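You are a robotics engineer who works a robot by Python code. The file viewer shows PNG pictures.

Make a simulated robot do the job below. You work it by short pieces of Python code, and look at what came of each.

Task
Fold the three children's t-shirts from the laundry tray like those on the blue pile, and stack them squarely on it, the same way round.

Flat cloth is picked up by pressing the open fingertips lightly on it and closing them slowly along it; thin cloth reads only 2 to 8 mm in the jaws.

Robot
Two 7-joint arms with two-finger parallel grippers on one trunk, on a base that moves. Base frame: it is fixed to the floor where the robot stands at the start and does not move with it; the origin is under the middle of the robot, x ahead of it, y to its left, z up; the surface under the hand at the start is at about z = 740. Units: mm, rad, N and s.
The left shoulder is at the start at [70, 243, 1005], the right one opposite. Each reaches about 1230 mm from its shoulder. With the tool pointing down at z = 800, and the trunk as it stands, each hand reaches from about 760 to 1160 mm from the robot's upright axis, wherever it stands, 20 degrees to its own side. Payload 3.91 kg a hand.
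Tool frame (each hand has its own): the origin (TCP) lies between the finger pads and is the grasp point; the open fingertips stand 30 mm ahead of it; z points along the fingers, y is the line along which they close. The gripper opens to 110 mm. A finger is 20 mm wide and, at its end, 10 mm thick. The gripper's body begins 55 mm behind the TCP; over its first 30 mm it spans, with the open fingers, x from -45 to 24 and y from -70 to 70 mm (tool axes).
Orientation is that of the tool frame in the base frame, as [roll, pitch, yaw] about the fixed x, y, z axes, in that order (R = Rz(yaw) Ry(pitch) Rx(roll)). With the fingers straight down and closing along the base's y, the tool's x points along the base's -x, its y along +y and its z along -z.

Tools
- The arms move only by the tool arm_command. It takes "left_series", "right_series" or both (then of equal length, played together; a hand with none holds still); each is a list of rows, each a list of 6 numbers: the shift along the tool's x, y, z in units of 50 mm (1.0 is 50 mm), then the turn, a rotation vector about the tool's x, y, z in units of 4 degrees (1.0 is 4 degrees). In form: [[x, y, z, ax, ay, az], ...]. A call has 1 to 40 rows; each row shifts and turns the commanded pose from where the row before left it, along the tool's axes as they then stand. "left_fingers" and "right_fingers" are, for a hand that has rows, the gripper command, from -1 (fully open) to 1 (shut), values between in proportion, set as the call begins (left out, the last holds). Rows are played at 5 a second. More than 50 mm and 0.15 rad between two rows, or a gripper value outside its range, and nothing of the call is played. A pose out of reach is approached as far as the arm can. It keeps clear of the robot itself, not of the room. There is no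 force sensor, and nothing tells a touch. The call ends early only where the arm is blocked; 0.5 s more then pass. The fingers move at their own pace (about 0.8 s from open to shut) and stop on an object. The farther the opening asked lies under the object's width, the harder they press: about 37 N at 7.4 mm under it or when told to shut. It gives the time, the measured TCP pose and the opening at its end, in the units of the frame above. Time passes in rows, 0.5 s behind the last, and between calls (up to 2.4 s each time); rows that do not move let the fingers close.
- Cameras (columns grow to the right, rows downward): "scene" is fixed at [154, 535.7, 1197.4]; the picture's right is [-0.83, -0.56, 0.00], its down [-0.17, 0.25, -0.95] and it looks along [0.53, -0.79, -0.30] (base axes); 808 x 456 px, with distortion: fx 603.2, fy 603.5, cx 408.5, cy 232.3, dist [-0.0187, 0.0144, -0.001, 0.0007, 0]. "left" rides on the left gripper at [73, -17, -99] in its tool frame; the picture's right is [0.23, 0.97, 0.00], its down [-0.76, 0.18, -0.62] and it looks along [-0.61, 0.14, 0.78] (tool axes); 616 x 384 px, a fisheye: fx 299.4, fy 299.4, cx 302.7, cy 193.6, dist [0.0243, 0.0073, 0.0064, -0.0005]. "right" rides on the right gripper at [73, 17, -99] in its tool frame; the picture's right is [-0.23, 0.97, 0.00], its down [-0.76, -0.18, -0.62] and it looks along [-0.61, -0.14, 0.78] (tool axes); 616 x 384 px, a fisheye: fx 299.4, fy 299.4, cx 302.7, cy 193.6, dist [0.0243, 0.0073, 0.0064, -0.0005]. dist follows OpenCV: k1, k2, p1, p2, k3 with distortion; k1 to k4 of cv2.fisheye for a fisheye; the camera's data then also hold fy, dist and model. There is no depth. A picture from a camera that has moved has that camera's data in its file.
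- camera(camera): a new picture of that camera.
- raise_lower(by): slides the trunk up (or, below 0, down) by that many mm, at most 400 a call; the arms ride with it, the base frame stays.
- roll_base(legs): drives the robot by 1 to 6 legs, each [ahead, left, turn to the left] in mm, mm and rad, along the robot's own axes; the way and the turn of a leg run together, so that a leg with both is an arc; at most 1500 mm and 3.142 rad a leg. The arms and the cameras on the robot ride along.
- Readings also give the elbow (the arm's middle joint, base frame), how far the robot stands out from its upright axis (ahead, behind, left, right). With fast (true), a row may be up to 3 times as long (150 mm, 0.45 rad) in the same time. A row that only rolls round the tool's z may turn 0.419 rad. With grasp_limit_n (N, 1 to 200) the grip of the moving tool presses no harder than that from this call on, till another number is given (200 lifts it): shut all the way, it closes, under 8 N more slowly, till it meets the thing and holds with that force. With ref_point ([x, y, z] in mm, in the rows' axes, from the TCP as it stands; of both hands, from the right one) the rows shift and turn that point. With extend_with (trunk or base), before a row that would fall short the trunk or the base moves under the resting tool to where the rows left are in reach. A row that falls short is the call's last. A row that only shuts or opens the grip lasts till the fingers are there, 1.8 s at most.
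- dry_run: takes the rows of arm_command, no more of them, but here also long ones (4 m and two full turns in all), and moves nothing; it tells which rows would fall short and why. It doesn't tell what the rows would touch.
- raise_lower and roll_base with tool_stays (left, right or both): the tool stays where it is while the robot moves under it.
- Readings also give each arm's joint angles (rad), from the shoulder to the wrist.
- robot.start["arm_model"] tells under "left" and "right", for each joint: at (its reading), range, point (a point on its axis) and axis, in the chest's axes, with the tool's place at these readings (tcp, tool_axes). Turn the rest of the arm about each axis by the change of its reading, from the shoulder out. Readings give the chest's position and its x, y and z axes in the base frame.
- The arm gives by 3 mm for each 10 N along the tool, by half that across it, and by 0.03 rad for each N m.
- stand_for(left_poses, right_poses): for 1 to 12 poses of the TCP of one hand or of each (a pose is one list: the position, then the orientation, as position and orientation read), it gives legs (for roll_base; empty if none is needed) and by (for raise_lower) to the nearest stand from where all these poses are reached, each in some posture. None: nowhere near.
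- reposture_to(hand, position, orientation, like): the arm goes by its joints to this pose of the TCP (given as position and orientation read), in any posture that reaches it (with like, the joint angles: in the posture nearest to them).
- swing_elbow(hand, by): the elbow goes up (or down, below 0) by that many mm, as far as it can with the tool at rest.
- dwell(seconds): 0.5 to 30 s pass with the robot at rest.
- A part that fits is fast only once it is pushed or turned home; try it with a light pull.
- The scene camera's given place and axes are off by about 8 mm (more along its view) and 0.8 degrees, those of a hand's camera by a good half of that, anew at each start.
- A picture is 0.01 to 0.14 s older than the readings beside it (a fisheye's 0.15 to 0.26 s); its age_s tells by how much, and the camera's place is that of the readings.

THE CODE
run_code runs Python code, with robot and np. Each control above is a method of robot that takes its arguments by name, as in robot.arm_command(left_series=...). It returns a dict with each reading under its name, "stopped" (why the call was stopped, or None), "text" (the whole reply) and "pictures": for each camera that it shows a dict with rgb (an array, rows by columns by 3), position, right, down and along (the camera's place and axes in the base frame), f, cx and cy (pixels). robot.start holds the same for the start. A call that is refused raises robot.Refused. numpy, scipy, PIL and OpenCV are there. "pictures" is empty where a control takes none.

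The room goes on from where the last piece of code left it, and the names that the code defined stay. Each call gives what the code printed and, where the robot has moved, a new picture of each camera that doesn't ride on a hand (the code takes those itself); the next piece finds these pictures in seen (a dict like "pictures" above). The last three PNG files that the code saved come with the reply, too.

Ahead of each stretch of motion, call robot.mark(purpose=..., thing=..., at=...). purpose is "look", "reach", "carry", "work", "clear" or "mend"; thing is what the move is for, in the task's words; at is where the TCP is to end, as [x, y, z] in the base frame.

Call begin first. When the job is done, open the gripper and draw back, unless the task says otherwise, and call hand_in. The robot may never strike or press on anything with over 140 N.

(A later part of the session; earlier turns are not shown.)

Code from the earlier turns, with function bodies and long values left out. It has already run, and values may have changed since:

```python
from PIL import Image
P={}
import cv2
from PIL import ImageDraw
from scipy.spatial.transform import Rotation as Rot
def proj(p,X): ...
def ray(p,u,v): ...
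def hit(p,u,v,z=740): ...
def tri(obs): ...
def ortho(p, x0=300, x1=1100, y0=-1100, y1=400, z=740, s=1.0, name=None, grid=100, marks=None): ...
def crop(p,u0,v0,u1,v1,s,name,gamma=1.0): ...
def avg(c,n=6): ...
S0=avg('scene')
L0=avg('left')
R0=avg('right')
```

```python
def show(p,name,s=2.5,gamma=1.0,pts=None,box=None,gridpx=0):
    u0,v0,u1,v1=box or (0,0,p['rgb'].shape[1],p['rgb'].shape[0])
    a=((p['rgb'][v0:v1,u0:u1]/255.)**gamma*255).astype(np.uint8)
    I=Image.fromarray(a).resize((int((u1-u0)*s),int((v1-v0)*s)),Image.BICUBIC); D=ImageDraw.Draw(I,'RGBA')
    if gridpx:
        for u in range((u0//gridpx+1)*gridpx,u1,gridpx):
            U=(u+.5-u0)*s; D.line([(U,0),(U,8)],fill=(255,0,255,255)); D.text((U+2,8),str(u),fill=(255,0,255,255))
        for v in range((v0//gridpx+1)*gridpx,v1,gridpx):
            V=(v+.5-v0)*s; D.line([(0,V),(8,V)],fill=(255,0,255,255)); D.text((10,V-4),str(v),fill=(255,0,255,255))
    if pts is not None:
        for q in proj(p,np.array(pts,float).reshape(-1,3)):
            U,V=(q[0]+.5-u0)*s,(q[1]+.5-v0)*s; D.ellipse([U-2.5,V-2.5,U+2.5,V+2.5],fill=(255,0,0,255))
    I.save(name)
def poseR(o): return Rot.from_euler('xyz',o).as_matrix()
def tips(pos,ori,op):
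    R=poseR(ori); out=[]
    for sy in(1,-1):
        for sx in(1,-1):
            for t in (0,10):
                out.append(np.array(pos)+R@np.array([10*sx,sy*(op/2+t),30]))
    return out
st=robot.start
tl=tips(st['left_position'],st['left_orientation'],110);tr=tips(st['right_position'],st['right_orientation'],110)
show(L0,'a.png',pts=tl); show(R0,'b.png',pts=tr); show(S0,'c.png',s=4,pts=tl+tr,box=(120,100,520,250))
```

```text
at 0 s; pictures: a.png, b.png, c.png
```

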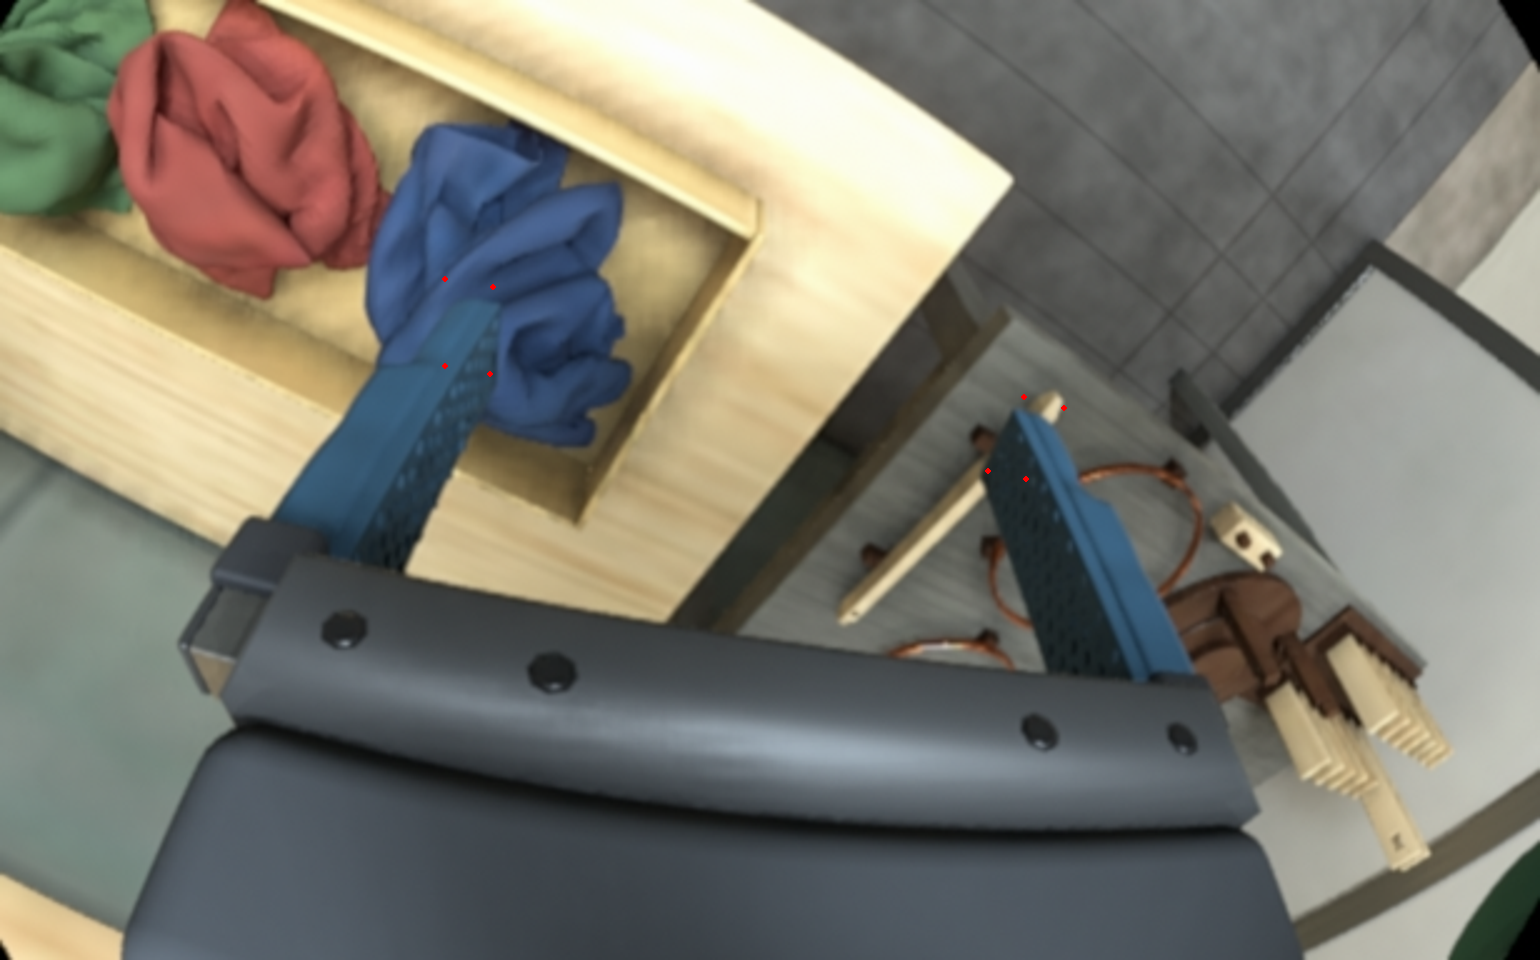

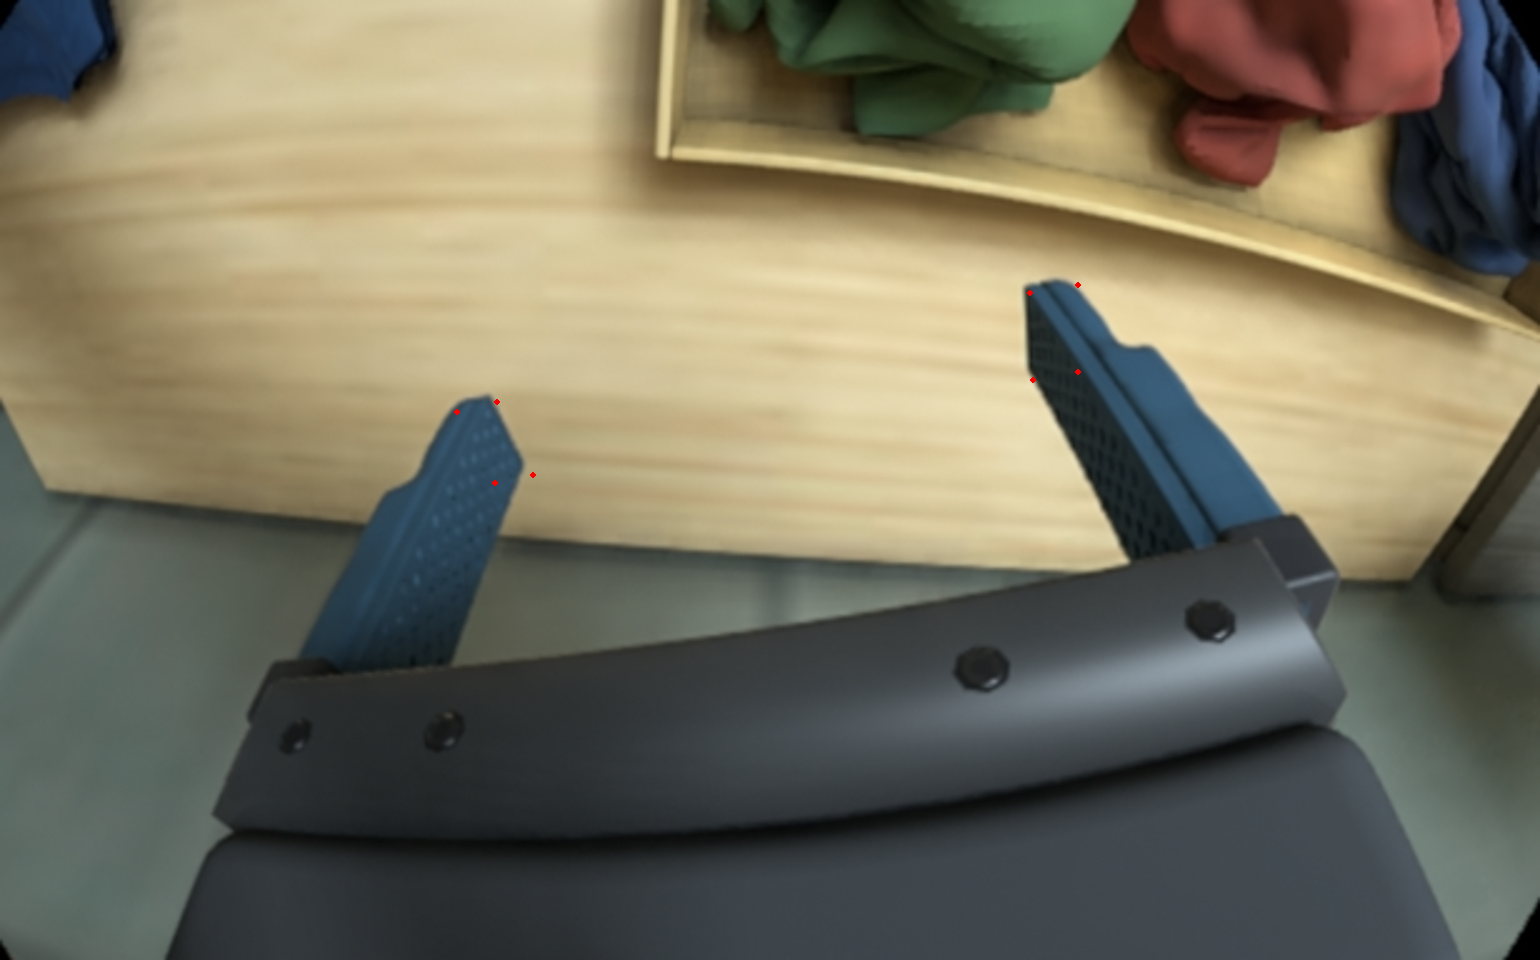

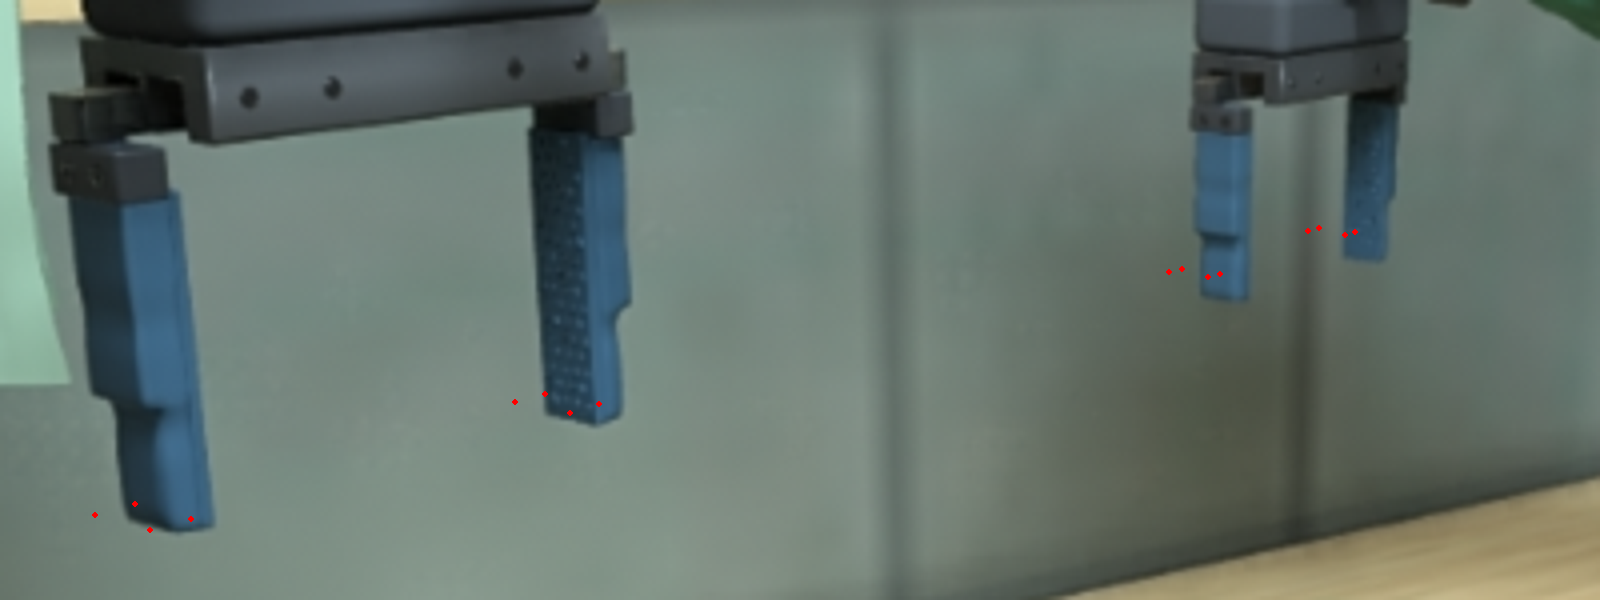

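```python
from scipy.optimize import least_squares
CAL={c:np.zeros(6) for c in('scene','left','right')}
def fix(p,c,d=None):
    d=CAL[c] if d is None else d
    q=dict(p); M=np.stack([p['right'],p['down'],p['along']],1)
    U,_,Vt=np.linalg.svd(M); M=U@Vt
    q['position']=p['position']+M@d[:3]; M=M@Rot.from_rotvec(d[3:]).as_matrix()
    q['right'],q['down'],q['along']=M.T; return q
def px(U,V,s,u0=0,v0=0): return np.array([U/s-.5+u0,V/s-.5+v0])
def toolpt(st,h,v): return np.array(st[h+'_position'])+poseR(st[h+'_orientation'])@np.array(v,float)
def model(x):
    th=x[0]; a=np.array([np.cos(th),np.sin(th),0]); b=np.array([-np.sin(th),np.cos(th),0]); z=np.array([0,0,1.])
    A0,A1,B0,B1,Z=x[1:6]
    m={'tNL':A0*a+B1*b+Z*z,'tNR':A0*a+B0*b+Z*z,'tFL':A1*a+B1*b+Z*z,'tFR':A1*a+B0*b+Z*z}
    th=x[6]; a=np.array([np.cos(th),np.sin(th),0]); b=np.array([-np.sin(th),np.cos(th),0])
    A0,A1,B0,B1,H=x[7:12]
    for n,(A,B) in dict(NL=(A0,B1),NR=(A0,B0),FL=(A1,B1),FR=(A1,B0)).items():
        m['k'+n]=A*a+B*b+(Z+H)*z; m['b'+n]=A*a+B*b+Z*z
    return m
OBS=[('scene',S0,'tFL',px(54,658,2)),('scene',S0,'tFR',px(556,857,4,404)),('scene',S0,'tNR',px(1440,200,4,404,228)),
('scene',S0,'kNR',px(588,279,4,404,228)),('scene',S0,'bNR',px(578,427,4,404,228)),('scene',S0,'kFL',px(283,673,2)),('scene',S0,'kNL',px(402,829,2)),
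('left',L0,'tNL',px(1015,180,2.5)),('left',L0,'kFL',px(583,526,2.5)),('left',L0,'kNL',px(762,233,2.5)),('left',L0,'bNL',px(762,199,2.5)),
('right',R0,'tFR',px(47,489,2.5)),('right',R0,'tFL',px(1410,581,2.5)),('right',R0,'kFR',px(657,159,2.5)),
('scene',S0,toolpt(st,'left',[10,55,30]),px(215,526,4,120,100)),('scene',S0,toolpt(st,'left',[10,-55,30]),px(597,426,4,120,100)),('scene',S0,toolpt(st,'left',[-10,-55,30]),px(545,415,4,120,100)),
('scene',S0,toolpt(st,'right',[10,55,30]),px(1249,298,4,120,100)),('scene',S0,toolpt(st,'right',[-10,-55,30]),px(1342,257,4,120,100)),
('left',L0,toolpt(st,'left',[10,55,30]),px(1017,409,2.5)),('left',L0,toolpt(st,'left',[-10,55,30]),px(984,480,2.5)),('left',L0,toolpt(st,'left',[10,-55,30]),px(499,305,2.5)),('left',L0,toolpt(st,'left',[-10,-55,30]),px(496,388,2.5)),
('right',R0,toolpt(st,'right',[10,55,30]),px(1024,287,2.5)),('right',R0,toolpt(st,'right',[-10,55,30]),px(1028,372,2.5)),('right',R0,toolpt(st,'right',[10,-55,30]),px(490,396,2.5)),('right',R0,toolpt(st,'right',[-10,-55,30]),px(524,464,2.5))]
def resid(x):
    m=model(x); d={'scene':x[12:18],'left':x[18:24],'right':x[24:30]}; r=[]
    for c,p,X,uv in OBS:
        X=m[X] if isinstance(X,str) else X
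        r+=list((proj(fix(p,c,d[c]),X)-uv)/0.8)
    r+=list(d['scene']/[5,5,10,.01,.01,.01])+list(d['left']/[3,3,4,.006,.006,.006])+list(d['right']/[3,3,4,.006,.006,.006])+[(x[5]-740)/5]
    return np.array(r)
x0=np.r_[-.314,480,1082,-773,505,740,-.314,555,797,-195,388,75,np.zeros(18)]
sol=least_squares(resid,x0,x_scale=np.r_[.01,5,5,5,5,5,.01,5,5,5,5,5,[3,3,3,.01,.01,.01]*3])
np.set_printoptions(precision=3,suppress=True,linewidth=160)
x=sol.x; print(np.degrees(x[[0,6]]),x[:12]); print(x[12:].reshape(3,6)); print(resid(x)[:2*len(OBS)].reshape(-1,2).T)
CAL={'scene':x[12:18],'left':x[18:24],'right':x[24:30]}; XM=x.copy()
TH=x[0]; ea=np.array([np.cos(TH),np.sin(TH),0]); eb=np.array([-np.sin(TH),np.cos(TH),0]); ez=np.array([0,0,1.]); TM=np.stack([ea,eb,ez],1)
W=lambda T: np.asarray(T,float)@TM.T
Tb=lambda X: np.asarray(X,float)@TM
s=fix(S0,'scene'); print('floor corner',Tb(hit(s,*px(745,676,4,404,228),z=0)))
for n,uv in dict(shelf=px(75,25,4,404),shelf2=px(440,0,4,404),towel=px(550,783,4),paint=px(885,338,4,404)).items():
    w=Tb(ray(s,*uv)); o=Tb(s['position']); print(n,o+w*(1090-o[0])/w[0])
```

```text
[-18.031 -17.881] [  -0.315  476.991 1093.109 -784.921  510.823  738.569   -0.312  570.923  805.78  -198.316  387.382   69.798]
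[[ 3.611 -1.333 -1.299  0.008 -0.015 -0.021]
 [ 1.697 -2.607 -4.423 -0.003 -0.01  -0.001]
 [ 2.344  0.985  0.589 -0.003 -0.005 -0.003]]
[[-0.185 -0.119 -0.495  0.348 -0.945  1.71  -1.286  0.078 -0.555 -0.472 -0.235 -0.801  0.074  0.189  0.791 -0.15  -0.592  1.068 -0.026  0.438 -0.68   0.393
   0.288 -0.306 -0.445 -0.17   1.163]
 [-0.401  0.965  0.282 -2.035 -0.733  0.092  2.384 -0.335  1.738  0.732 -1.687  0.026  0.329 -0.451 -0.438 -0.009 -0.333  0.027 -0.035  0.363  0.245 -0.605
  -0.236 -1.031  0.401 -0.843  1.843]]
floor corner [ 1096.442 -1135.552     0.   ]
shelf [1090.    -320.255 1287.062]
shelf2 [1090.    -605.888 1315.789]
towel [1090.    311.97  942.53]
paint [ 1090.    -1114.29   1102.323]
at 0 s; pictures: none, as the robot has not moved
```

```python
ZT=738.6
def ortho(p,A0=450,A1=1120,B0=-820,B1=540,z=None,s=1.0,name=None,grid=50,marks=None,gamma=1.0,lines=None):
    z=ZT if z is None else z
    Wd=int((B1-B0)*s);H=int((A1-A0)*s)
    bb=B1-(np.arange(Wd)+.5)/s; aa=A1-(np.arange(H)+.5)/s
    X=np.stack([np.repeat(aa[:,None],Wd,1),np.repeat(bb[None],H,0),np.full((H,Wd),float(z))],-1)
    uv=proj(p,W(X)).astype(np.float32)
    im=cv2.remap(p['rgb'],uv[...,0],uv[...,1],cv2.INTER_CUBIC)
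    im=((im/255.)**gamma*255).astype(np.uint8)
    I=Image.fromarray(im); D=ImageDraw.Draw(I,'RGBA')
    if grid:
        for x in range(int(np.ceil(A0/grid)*grid),int(A1)+1,grid):
            D.line([(0,(A1-x)*s),(Wd,(A1-x)*s)],fill=(255,255,255,60)); D.text((2,(A1-x)*s+1),str(x),fill=(255,0,255,255))
        for y in range(int(np.ceil(B0/grid)*grid),int(B1)+1,grid):
            D.line([((B1-y)*s,0),((B1-y)*s,H)],fill=(255,255,255,60)); D.text(((B1-y)*s+2,2),str(y),fill=(255,0,255,255))
    for m in (marks or []):
        u,v=(B1-m[1])*s,(A1-m[0])*s; D.ellipse([u-3,v-3,u+3,v+3],outline=(255,255,0,255))
    for l in (lines or []):
        D.line([((B1-m[1])*s,(A1-m[0])*s) for m in l],fill=(255,255,0,200))
    if name: I.save(name)
    return I
def cam(c,n=3): return fix(avg(c,n),c)
S=fix(S0,'scene'); Lc=fix(L0,'left'); Rc=fix(R0,'right')
ortho(S,450,850,-850,-400,z=ZT+40,s=2.5,name='a.png',gamma=.6)
ortho(Rc,600,900,-850,-400,z=ZT+40,s=2.5,name='b.png',gamma=.6)
ortho(S,name='c.png',s=1.1)
print(Tb(tri([(S,*px(340,170,8,570,220)),(Rc,*px(2,99,2.5))])[0]),Tb(tri([(S,*px(130,236,8,570,220)),(Rc,*px(68,99,2.5))])[0]))
print(tri([(S,*px(130,236,8,570,220)),(Rc,*px(68,99,2.5))]))
print(Tb(hit(S,*px(845,588,8,570,220),z=ZT+3)),Tb(hit(S,*px(132,350,8,570,220),z=ZT+3)),Tb(hit(S,*px(1230,445,8,570,220),z=ZT+8)))
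```

```text
[ 750.339 -614.274  774.267] [ 763.595 -547.827  769.199]
(array([ 556.527, -757.277,  769.199]), [0.48913791924635835, 0.4891379192461636])
[ 538.008 -539.681  741.6  ] [ 750.287 -536.41   741.6  ] [ 525.476 -706.41   746.6  ]
at 0 s; pictures: a.png, b.png, c.png
```

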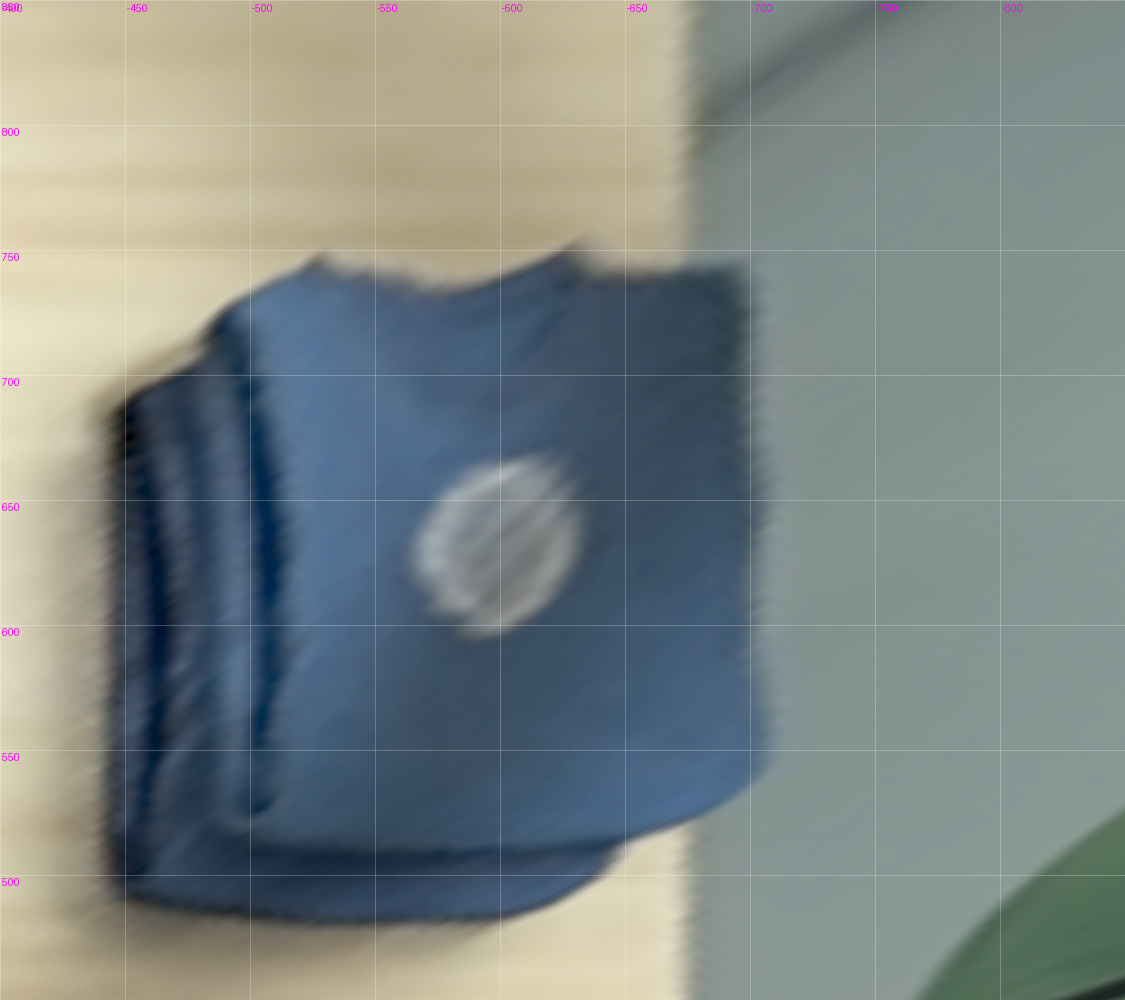

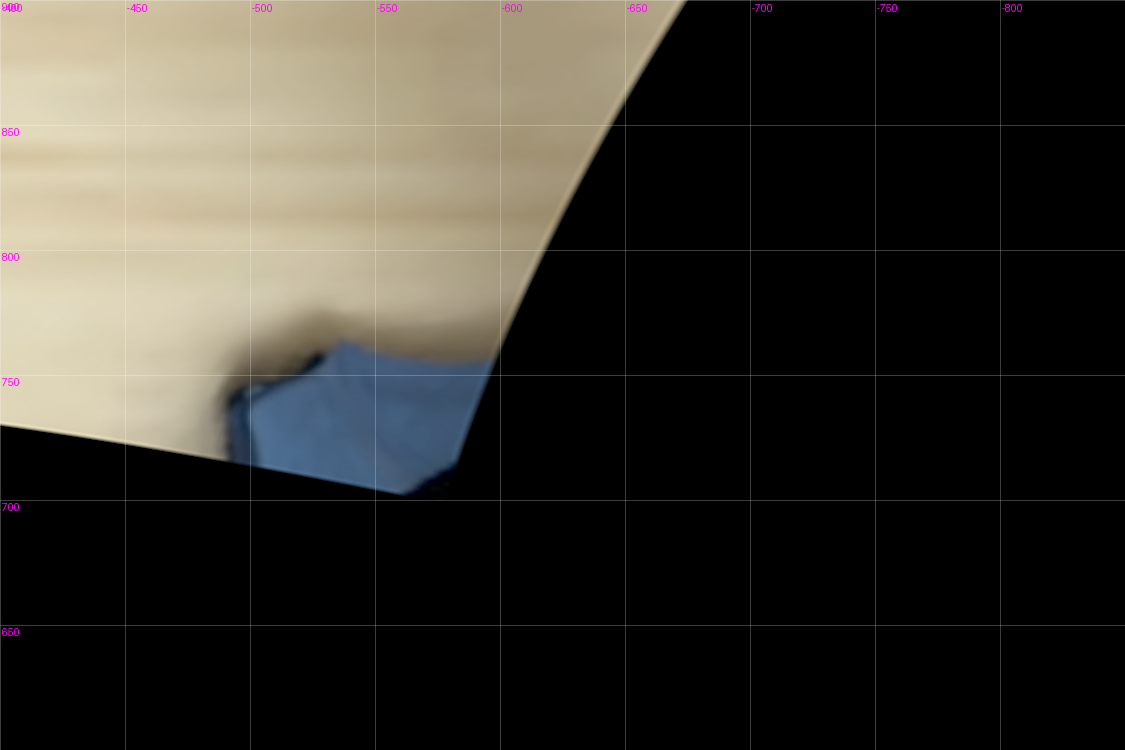

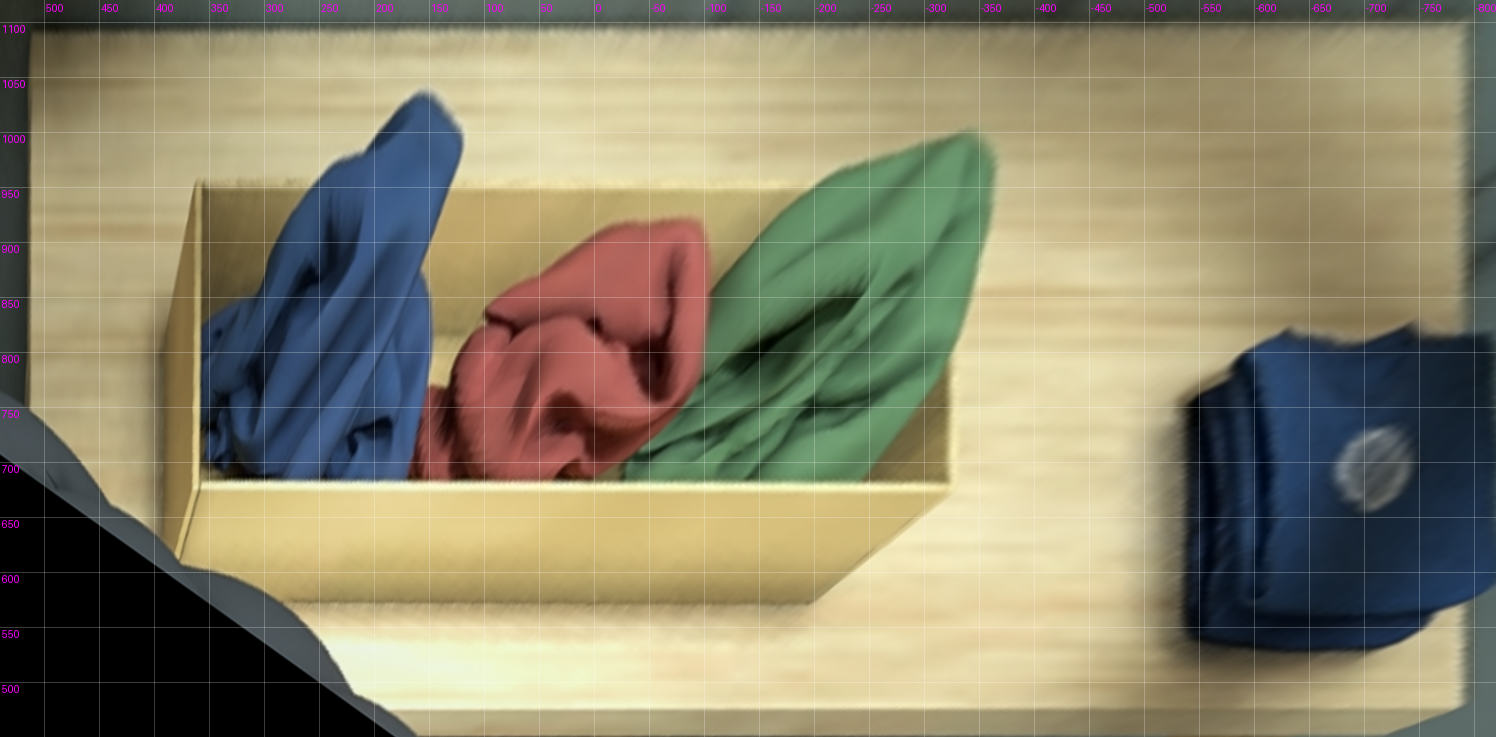

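```python
AM=robot.start['arm_model']
for h in AM:
    for k in('at','range','point','axis','tcp','tool_axes'): AM[h][k]=np.array(AM[h][k],float)
def rod(a,t):
    a=a/np.linalg.norm(a); K=np.array([[0,-a[2],a[1]],[a[2],0,-a[0]],[-a[1],a[0],0]]); return np.eye(3)+np.sin(t)*K+(1-np.cos(t))*K@K
def fk(h,q):
    m=AM[h]; R=np.eye(3); t=np.zeros(3); pts=[];axs=[]
    for i in range(7):
        p=R@m['point'][i]+t; a=R@m['axis'][i]; pts.append(p);axs.append(a)
        Ri=rod(a,q[i]-m['at'][i]); R=Ri@R; t=Ri@(t-p)+p
    U,_,Vt=np.linalg.svd(m['tool_axes'].T)
    return R@m['tcp']+t, R@(U@Vt), np.array(pts), np.array(axs)
def ik(h,p,R,q0,it=60,marg=0.03):
    q=np.array(q0,float); lo,hi=AM[h]['range'][:,0]+marg,AM[h]['range'][:,1]-marg
    for _ in range(it):
        P_,R_,pts,axs=fk(h,q); e=np.r_[(p-P_)/300,Rot.from_matrix(R@R_.T).as_rotvec()]
        if np.linalg.norm(e)<1e-3: break
        J=np.vstack([np.cross(axs,P_-pts).T/300,axs.T]); act=np.ones(7)
        for _ in range(3):
            Ja=J*act; dq=Ja.T@np.linalg.solve(Ja@Ja.T+2e-3*np.eye(6),e)
            b=((q<=lo+1e-6)&(dq<0))|((q>=hi-1e-6)&(dq>0))
            if not b.any(): break
            act[b]=0
        q=np.clip(q+dq*min(1,.4/np.abs(dq).max()),lo,hi)
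    return q,np.linalg.norm(e),pts
RD=np.diag([-1.,1,-1])
def Rz(d): return Rot.from_euler('z',d,degrees=True).as_matrix()
def Ry(d): return Rot.from_euler('y',d,degrees=True).as_matrix()
def Rx(d): return Rot.from_euler('x',d,degrees=True).as_matrix()
def reachmap(bA,bB,hd,dz):
    out=[]
    for A in (1060,950,800,650,540):
        row=''
        for h in('left','right'):
            for B in (250,0,-150,-350,-550,-700):
                p=Rz(-hd)@np.array([A-bA,B-bB,770-1004-dz])-[10,0,0]
                q,e,pts=ik(h,p,Rz(-hd)@RD,AM[h]['at'])
                el=Rz(hd)@pts[3]+[bA,bB,1004+dz]
                row+=(f'{int(el[1]):6d}' if e<5e-3 else '     -')
            row+='  |'
        out.append(f'{A:5d} '+row)
    print(bA,bB,hd,dz); print('\n'.join(out))
for a in [(0,0,18,0),(100,-250,0,150),(150,-250,0,250),(150,-250,-8,250),(170,-300,0,300),(170,-300,0,380)]: reachmap(*a)
```

```text
0 0 18 0
 1060      -     -     -     -     -     -  |   -50  -310  -415  -510     -     -  |
  950    446   270     -     -     -     -  |  -168  -393  -498  -597  -647     -  |
  800    566   399   267     -     -     -  |  -231  -461  -574  -675  -718     -  |
  650    640   464   329     -     -     -  |  -246  -494  -624  -723  -744  -748  |
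  540    678   488   345     -     -     -  |  -228  -495     -  -740  -738     -  |
100 -250 0 150
 1060    332   244   153   -13     -     -  |     -  -292  -485  -651  -765  -818  |
  950    416   322   230    70  -132     -  |     -  -421  -568  -728  -844  -900  |
  800    486   395   299   130   -63  -226  |     -  -484  -628  -796  -918  -973  |
  650    526   446   338   150   -50  -200  |     -  -499  -649  -836  -970 -1016  |
  540    535   472   350   138   -68  -211  |     -  -484  -639  -848  -996 -1031  |
150 -250 0 250
 1060    353   263   172     8     -     -  |     -  -336  -507  -670  -785  -838  |
  950    427   334   242    81  -119     -  |     -  -434  -579  -740  -856  -912  |
  800    491   401   304   134   -62  -224  |     -  -488  -632  -802  -924  -977  |
  650    525   446   339   149   -54  -205  |     -  -499  -650  -838  -970 -1016  |
  540    535   469   349   135   -74  -219  |     -  -484  -641  -849  -993 -1030  |
150 -250 -8 250
 1060    373   285   196    35  -183     -  |     -     -  -471  -642  -757  -810  |
  950    439   349   258    97   -98  -287  |     -  -409  -559  -720  -836  -892  |
  800    492   410   313   141   -55  -212  |     -  -478  -622  -788  -909  -964  |
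  650    518   450   343   148   -57  -205  |     -  -499  -647  -829  -959 -1009  |
  540    522   468   347   127   -83  -225  |     -  -490  -645  -845  -985 -1028  |
170 -300 0 300
 1060    312   239   157     5  -212     -  |     -     -  -508  -685  -812  -875  |
  950    386   309   226    75  -116     -  |     -  -428  -583  -753  -881  -946  |
  800    447   374   288   128   -63  -220  |     -  -486  -634  -812  -947 -1011  |
  650    478   418   327   147   -55  -207  |     -  -498  -649  -843  -991 -1052  |
  540    485   440   341   140   -74  -224  |     -  -485  -640  -850 -1012 -1070  |
170 -300 0 380
 1060      -   210   128   -26     -     -  |     -     -  -467  -655  -783  -845  |
  950    363   286   204    53  -142     -  |     -  -397  -560  -732  -859  -923  |
  800    431   355   270   114   -77  -239  |     -  -472  -622  -796  -928  -992  |
  650    467   401   312   140   -59  -214  |     -  -495  -646  -832  -974 -1036  |
  540    480   423   329   140   -69  -222  |     -  -491  -645  -844  -996 -1056  |
at 0 s; pictures: none, as the robot has not moved
```

```python
ST=dict(robot.start)
def upd(r,pr=True):
    global ST
    for k,v in r.items():
        if k not in('pictures',): ST[k]=v
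    if pr: status()
    return r
def pose(h): return Tb(ST[h+'_position']), TM.T@poseR(ST[h+'_orientation'])
def status():
    print('t',ST['t'],'stopped',ST['stopped'])
    for h in('left','right'):
        p,R=pose(h); print(h,p.round(1),'z',R[:,2].round(2),'y',R[:,1].round(2),'open',ST[h+'_opening'],'elbow',Tb(ST[h+'_elbow']).round(0),'q',np.round(ST[h+'_joint angles'],2))
robot.mark(purpose='reach',thing='green t-shirt in the laundry tray',at=W([745,-17,1073]).tolist())
r=upd(robot.roll_base(legs=[[98,-219,float(TH)]])); print(r['text'])
r=upd(robot.raise_lower(by=250,tool_stays='both')); print(r['text'])
Lc=cam('left');Rc=cam('right'); show(Lc,'a.png',2); show(Rc,'b.png',2)
```

```text
t 6.0 stopped stopped in leg 1: the robot was blocked (the scanner: something stands in the base's way); the commanded pose is now the measured one
left [ 691.7   99.3 1073. ] z [-0.  0. -1.] y [-0.09  1.    0.  ] open 110.1 elbow [ 506.  512. 1045.] q [ 1.63  0.8  -1.08  2.06 -1.27  2.01 -1.8 ]
right [ 847.6 -466.5 1019.2] z [-0.  0. -1.] y [-0.09  1.    0.  ] open 110.1 elbow [ 531. -797.  998.] q [ 1.48  1.04 -1.04  1.85 -1.49  2.01 -2.33]
t: 6.0
left_position: [688.5, -119.7, 1073.0]
left_orientation: [3.14, -0.001, 2.921]
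left_opening: 110.1
left_joint angles: [1.63, 0.805, -1.082, 2.063, -1.269, 2.012, -1.805]
left_elbow: [639.2, 330.5, 1045.3]
right_position: [661.6, -706.0, 1019.2]
right_orientation: [3.14, -0.003, 2.92]
right_opening: 110.1
right_joint angles: [1.482, 1.045, -1.042, 1.85, -1.491, 2.012, -2.334]
right_elbow: [258.2, -922.0, 998.5]
trunk travel left (down, up): [-450.0, 490.0]
robot x, y, heading: [48.7, -161.2, -0.224]
stands out: [783.0, 270.0, 701.0, 791.0]
chest position: [57.4, -165.5, 1005.2]
chest axes: [[0.9756, -0.2195, -0.009], [0.2196, 0.9756, 0.0011], [0.0085, -0.0031, 1.0]]
stopped in leg 1: the robot was blocked (the scanner: something stands in the base's way); the commanded pose is now the measured one
t 10.2 stopped None
left [ 691.7  100.2 1073.2] z [-0.  0. -1.] y [-0.09  1.    0.  ] open 110.1 elbow [ 464.  537. 1177.] q [ 1.32  0.89 -1.25  2.2  -1.63  1.77 -1.86]
right [ 847.1 -466.7 1017.1] z [-0.  0. -1.] y [-0.09  1.    0.  ] open 110.1 elbow [ 485. -820. 1168.] q [ 1.18  1.12 -1.17  1.93 -1.71  1.68 -2.37]
t: 10.2
left_position: [688.7, -118.8, 1073.2]
left_orientation: [3.14, -0.001, 2.921]
left_opening: 110.1
left_joint angles: [1.323, 0.894, -1.246, 2.203, -1.627, 1.766, -1.862]
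left_elbow: [607.9, 367.0, 1177.0]
right_position: [661.0, -706.0, 1017.1]
right_orientation: [3.14, -0.003, 2.92]
right_opening: 110.1
right_joint angles: [1.185, 1.117, -1.166, 1.929, -1.71, 1.676, -2.372]
right_elbow: [207.9, -929.8, 1168.2]
trunk travel left (down, up): [-700.0, 240.0]
robot x, y, heading: [48.7, -161.2, -0.224]
stands out: [775.0, 270.0, 729.0, 807.0]
chest position: [59.0, -166.2, 1253.1]
chest axes: [[0.9756, -0.2196, -0.0087], [0.2196, 0.9756, 0.0011], [0.0082, -0.003, 1.0]]
at 10 s; pictures: scene, a.png, b.png
```

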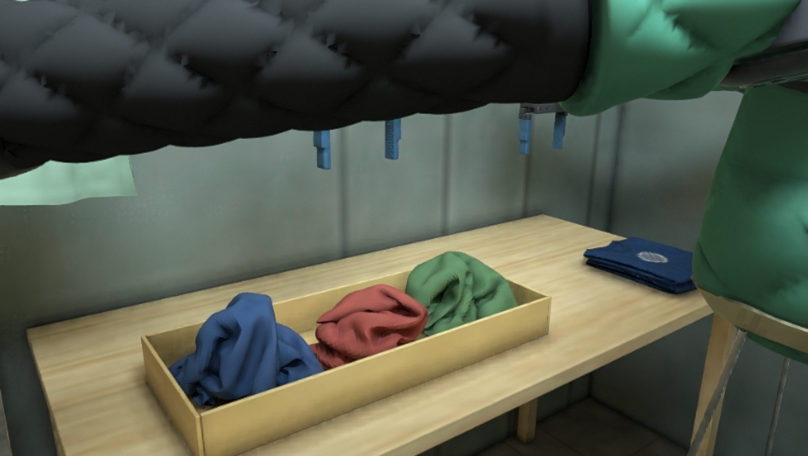

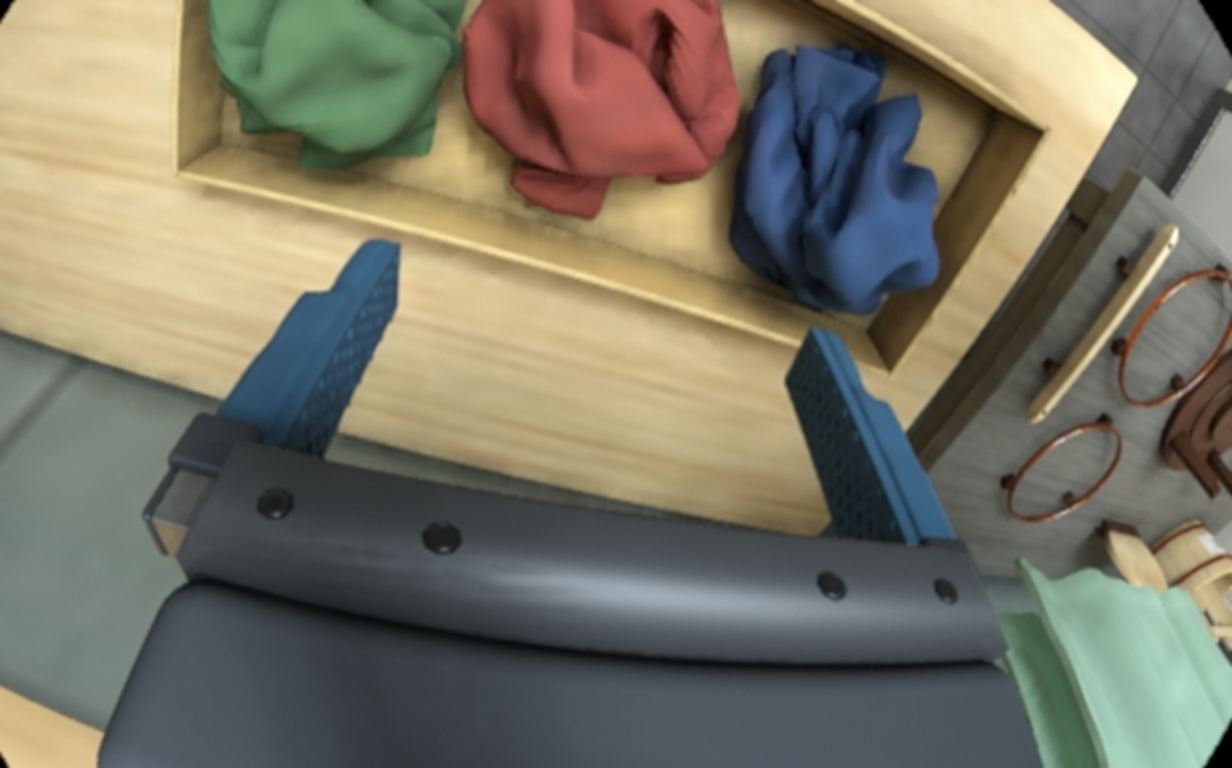

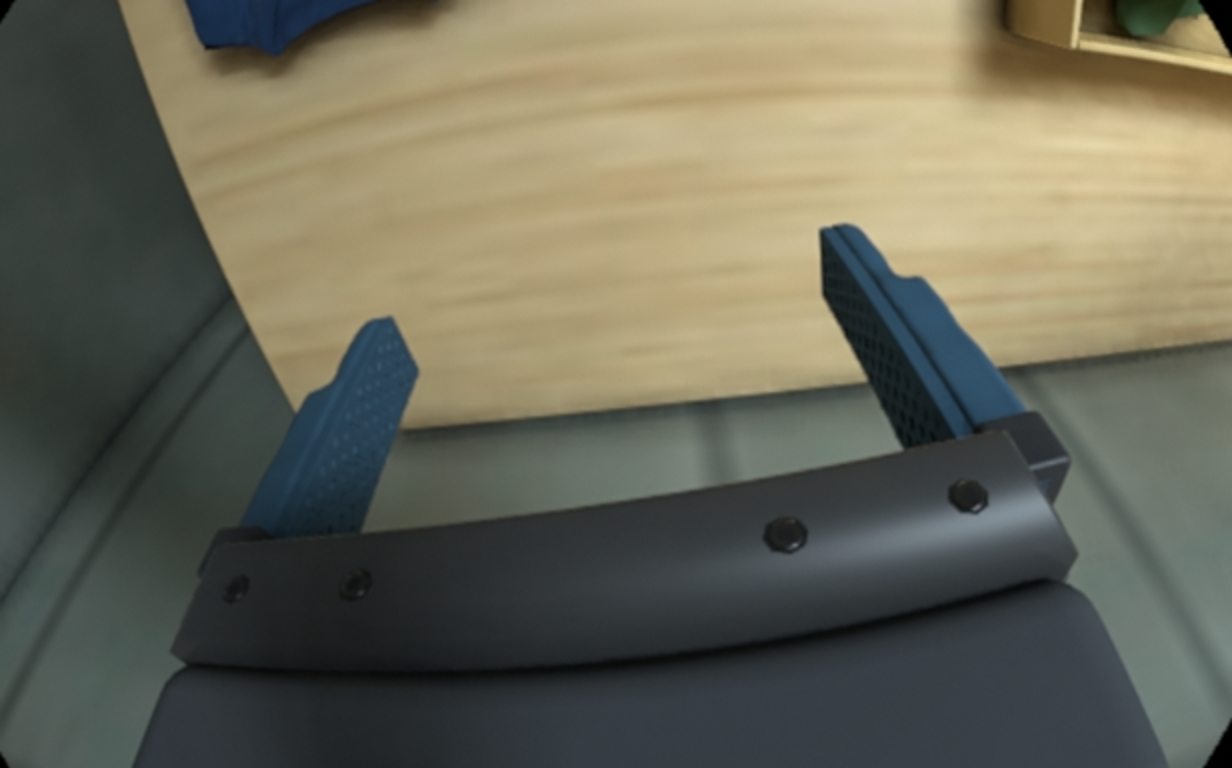

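```python
robot.mark(purpose='reach',thing='green t-shirt in the laundry tray',at=W([705,-30,1073]).tolist())
r=upd(robot.roll_base(legs=[[-8,-75,float(TH+0.224)]])); print(r['robot x, y, heading'],r['stands out'])
Lc=cam('left');Rc=cam('right'); S=cam('scene'); show(Lc,'a.png',2); show(Rc,'b.png',2)
```

```text
t 11.9 stopped stopped in leg 1: the robot was blocked (the scanner: something stands in the base's way); the commanded pose is now the measured one
left [ 691.6  100.2 1073.6] z [-0.  0. -1.] y [-0.09  1.    0.  ] open 110.1 elbow [ 464.  537. 1177.] q [ 1.32  0.89 -1.24  2.2  -1.63  1.77 -1.86]
right [ 847.1 -466.7 1017.6] z [-0.  0. -1.] y [-0.09  1.    0.  ] open 110.1 elbow [ 485. -820. 1168.] q [ 1.19  1.12 -1.17  1.93 -1.71  1.68 -2.37]
[48.8, -161.2, -0.224] [775.0, 270.0, 729.0, 807.0]
at 12 s; pictures: scene, a.png, b.png
```

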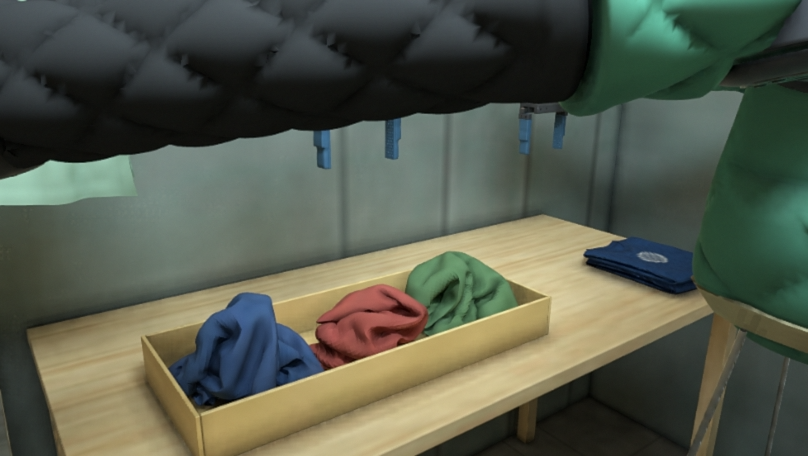

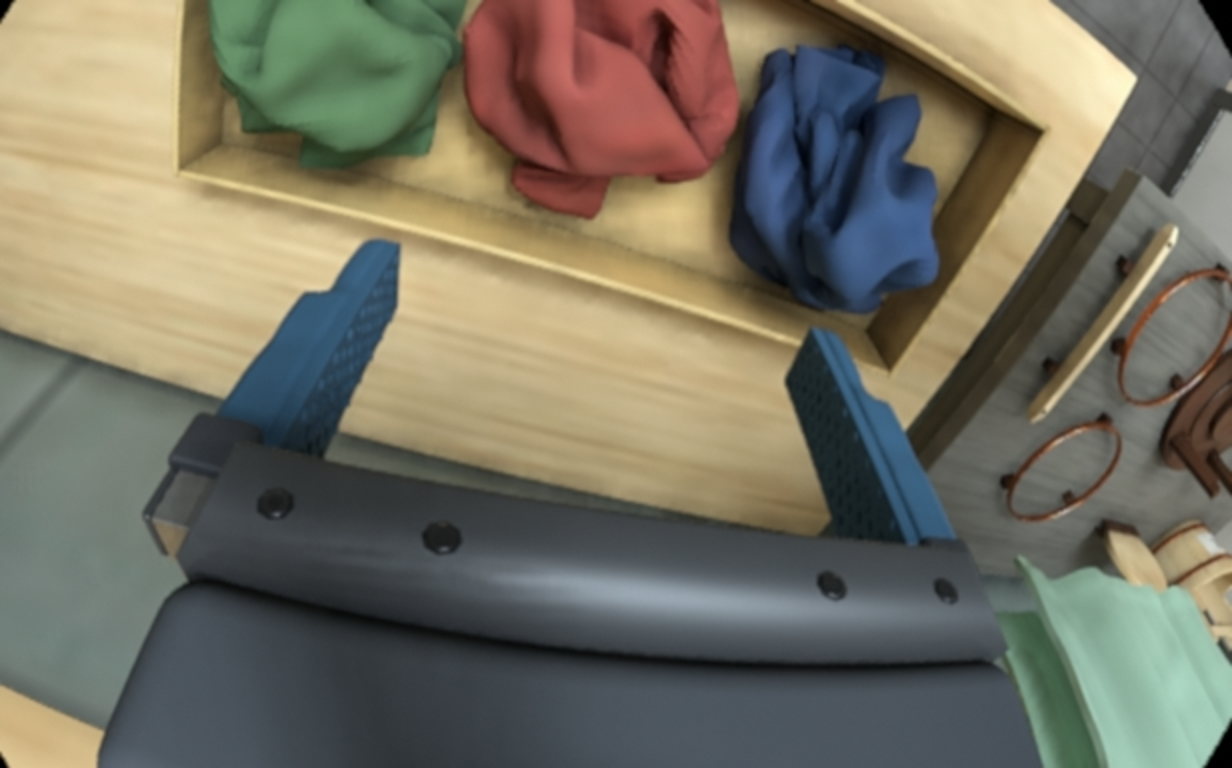

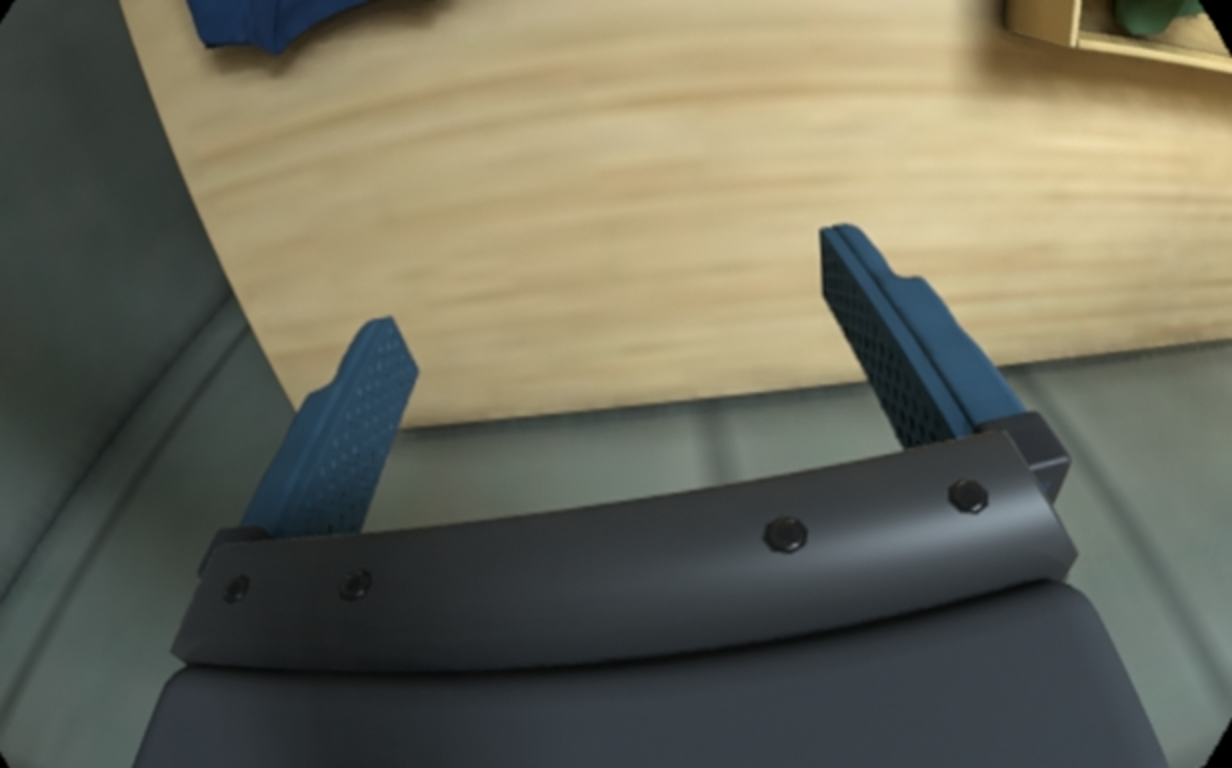

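```python
from scipy.interpolate import PchipInterpolator, CubicSpline
from scipy.spatial.transform import RotationSpline
def ori(yaw=0,lean=0,side=0):
    # tool down; yaw about vertical; lean>0: fingers point away from the camera side (ahead at yaw 0); side>0: fingers point to tool's +y
    return Rz(yaw)@Ry(-lean)@Rx(side)@RD
def plan(way,v=45,w=0.13,ramp=1.5,start=None):
    hs=list(way); n=len(way[hs[0]]); Ps={};Rs={}
    for h in hs:
        p,R=(start or {}).get(h) or pose(h); Ps[h]=[p];Rs[h]=[R]
        for e in way[h]:
            q,Q=e if isinstance(e,tuple) else (e,None)
            Ps[h].append(np.array(q,float) if q is not None else Ps[h][-1]); Rs[h].append(Q if Q is not None else Rs[h][-1])
    vs=np.broadcast_to(v,(n,)).astype(float)
    d=[max(max(np.linalg.norm(Ps[h][i+1]-Ps[h][i])/45,Rot.from_matrix(Rs[h][i].T@Rs[h][i+1]).magnitude()/.13,1e-3) for h in hs) for i in range(n)]
    k=np.r_[0,np.cumsum(d)]; ss=np.linspace(0,k[-1],800); F={}
    for h in hs:
        qs=[Rot.from_matrix(R).as_quat() for R in Rs[h]]
        for i in range(1,len(qs)):
            if qs[i]@qs[i-1]<0: qs[i]=-qs[i]
        F[h]=(PchipInterpolator(k,np.array(Ps[h])),PchipInterpolator(k,np.array(qs)))
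    vv=vs[np.minimum(np.searchsorted(k,(ss[1:]+ss[:-1])/2)-1,n-1)]
    dt=np.zeros(len(ss)-1)
    for h in hs:
        p=F[h][0](ss); r=Rot.from_quat(F[h][1](ss))
        dt=np.maximum(dt,np.maximum(np.linalg.norm(np.diff(p,axis=0),axis=1)/vv,(r[:-1].inv()*r[1:]).magnitude()/w))
    dt=np.maximum(dt,1e-7); tt=np.r_[0,np.cumsum(dt)]; T=tt[-1]
    N=max(1,int(np.ceil(T+min(ramp,T)))); 
    sp=np.minimum(1,np.minimum(np.arange(N)+.5+.25,N-np.arange(N)-.5+.25)/max(ramp,1e-3))
    while sp.sum()<T: N+=1; sp=np.minimum(1,np.minimum(np.arange(N)+.75,N-np.arange(N)-.25)/max(ramp,1e-3))
    s=np.interp(np.cumsum(sp)/sp.sum()*T,tt,ss)
    return {h:[(Ps[h][0],Rs[h][0])]+list(zip(F[h][0](s),Rot.from_quat(F[h][1](s)).as_matrix())) for h in hs}
def torows(seq):
    return [np.r_[Ra.T@(pb-pa)/50,np.degrees(Rot.from_matrix(Ra.T@Rb).as_rotvec())/4].round(5).tolist() for (pa,Ra),(pb,Rb) in zip(seq[:-1],seq[1:])]
def chest():
    return Tb(ST['chest position']), TM.T@np.array(ST['chest axes']).T
def simq(h,seq,q=None):
    c,C=chest(); q=np.array(ST[h+'_joint angles']) if q is None else q; worst=0; els=[];qs=[]
    for p,R in seq[1:]:
        q,e,pts=ik(h,C.T@(p-c),C.T@R,q,marg=0.0); worst=max(worst,e); els.append(C@pts[3]+c); qs.append(q)
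    els=np.array(els); return dict(err=round(worst,4),q=q.round(2),elB=(els[:,1].min().round(),els[:,1].max().round()),elz=els[:,2].min().round())
def dry(pl,**kw):
    for h in pl: print(h,len(pl[h])-1,'rows',simq(h,pl[h]))
    a={}
    for h in pl:
        s=pl[h]
        if len(s)>41: idx=np.unique(np.linspace(0,len(s)-1,41).round().astype(int)); s=[s[i] for i in idx]
        a[h+'_series']=torows(s)
    r=robot.dry_run(**a,**kw); print(r['text']); return r
def grip(op): return float(np.clip(1-op/55,-1,1))
def play(pl,lf=None,rf=None,pr=True,**kw):
    rows={h:torows(pl[h]) for h in pl}; N=len(next(iter(rows.values())))
    for i in range(0,N,40):
        a={h+'_series':rows[h][i:i+40] for h in rows}
        if lf is not None: a['left_fingers']=grip(lf)
        if rf is not None: a['right_fingers']=grip(rf)
        r=upd(robot.arm_command(**a,**kw),False)
        if r['stopped']: break
    if pr:
        status(); print('end err',{h:((pose(h)[0]-pl[h][-1][0]).round(1),round(float(np.degrees(Rot.from_matrix(pose(h)[1].T@pl[h][-1][1]).magnitude())),2)) for h in pl})
    return r
def mark(purpose,thing,at): robot.mark(purpose=purpose,thing=thing,at=W(at).round(0).tolist())
pl=plan({'left':[([640,-75,1010],ori(0,-8))],'right':[([600,-560,1020],ori(0,-12))]})
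dry(pl)
```

```text
left 8 rows {'err': np.float64(0.0006), 'q': array([ 1.26,  0.57, -1.35,  2.16, -1.63,  1.77, -1.66]), 'elB': (np.float64(410.0), np.float64(530.0)), 'elz': np.float64(1115.0)}
right 8 rows {'err': np.float64(0.0006), 'q': array([ 1.07,  1.56, -1.18,  2.31, -1.49,  1.63, -2.29]), 'elB': (np.float64(-909.0), np.float64(-825.0)), 'elz': np.float64(1167.0)}
every row is in reach
at 12 s; pictures: scene
```

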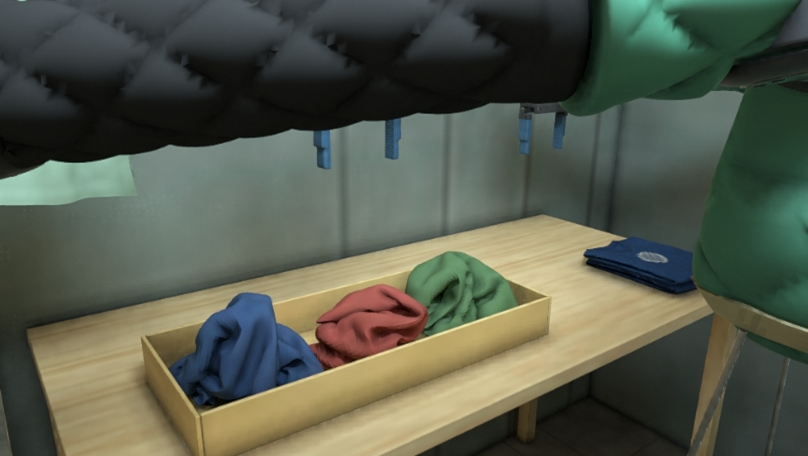

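```python
mark('reach','green t-shirt in the laundry tray',[640,-75,1010])
play(pl)
Lc=cam('left');Rc=cam('right'); show(Lc,'a.png',2.5,gamma=.8); show(Rc,'b.png',2.5,gamma=.7)
ortho(Rc,480,820,-800,-450,z=ZT+32,s=3,name='c.png',gamma=.55)
```

```text
t 14.7 stopped None
left [ 640.5  -76.3 1012. ] z [-0.14 -0.   -0.99] y [ 0.  1. -0.] open 110.1 elbow [ 576.  415. 1140.] q [ 1.31  0.58 -1.4   2.18 -1.6   1.72 -1.64]
right [ 596.5 -555.9 1021.1] z [-0.21 -0.   -0.98] y [-0.  1. -0.] open 110.1 elbow [ 280. -908. 1248.] q [ 1.05  1.57 -1.15  2.34 -1.49  1.64 -2.28]
end err {'left': (array([ 0.5, -1.3,  2. ]), 0.15), 'right': (array([-3.5,  4.1,  1.1]), 0.26)}
at 15 s; pictures: scene, a.png, b.png, c.png
```

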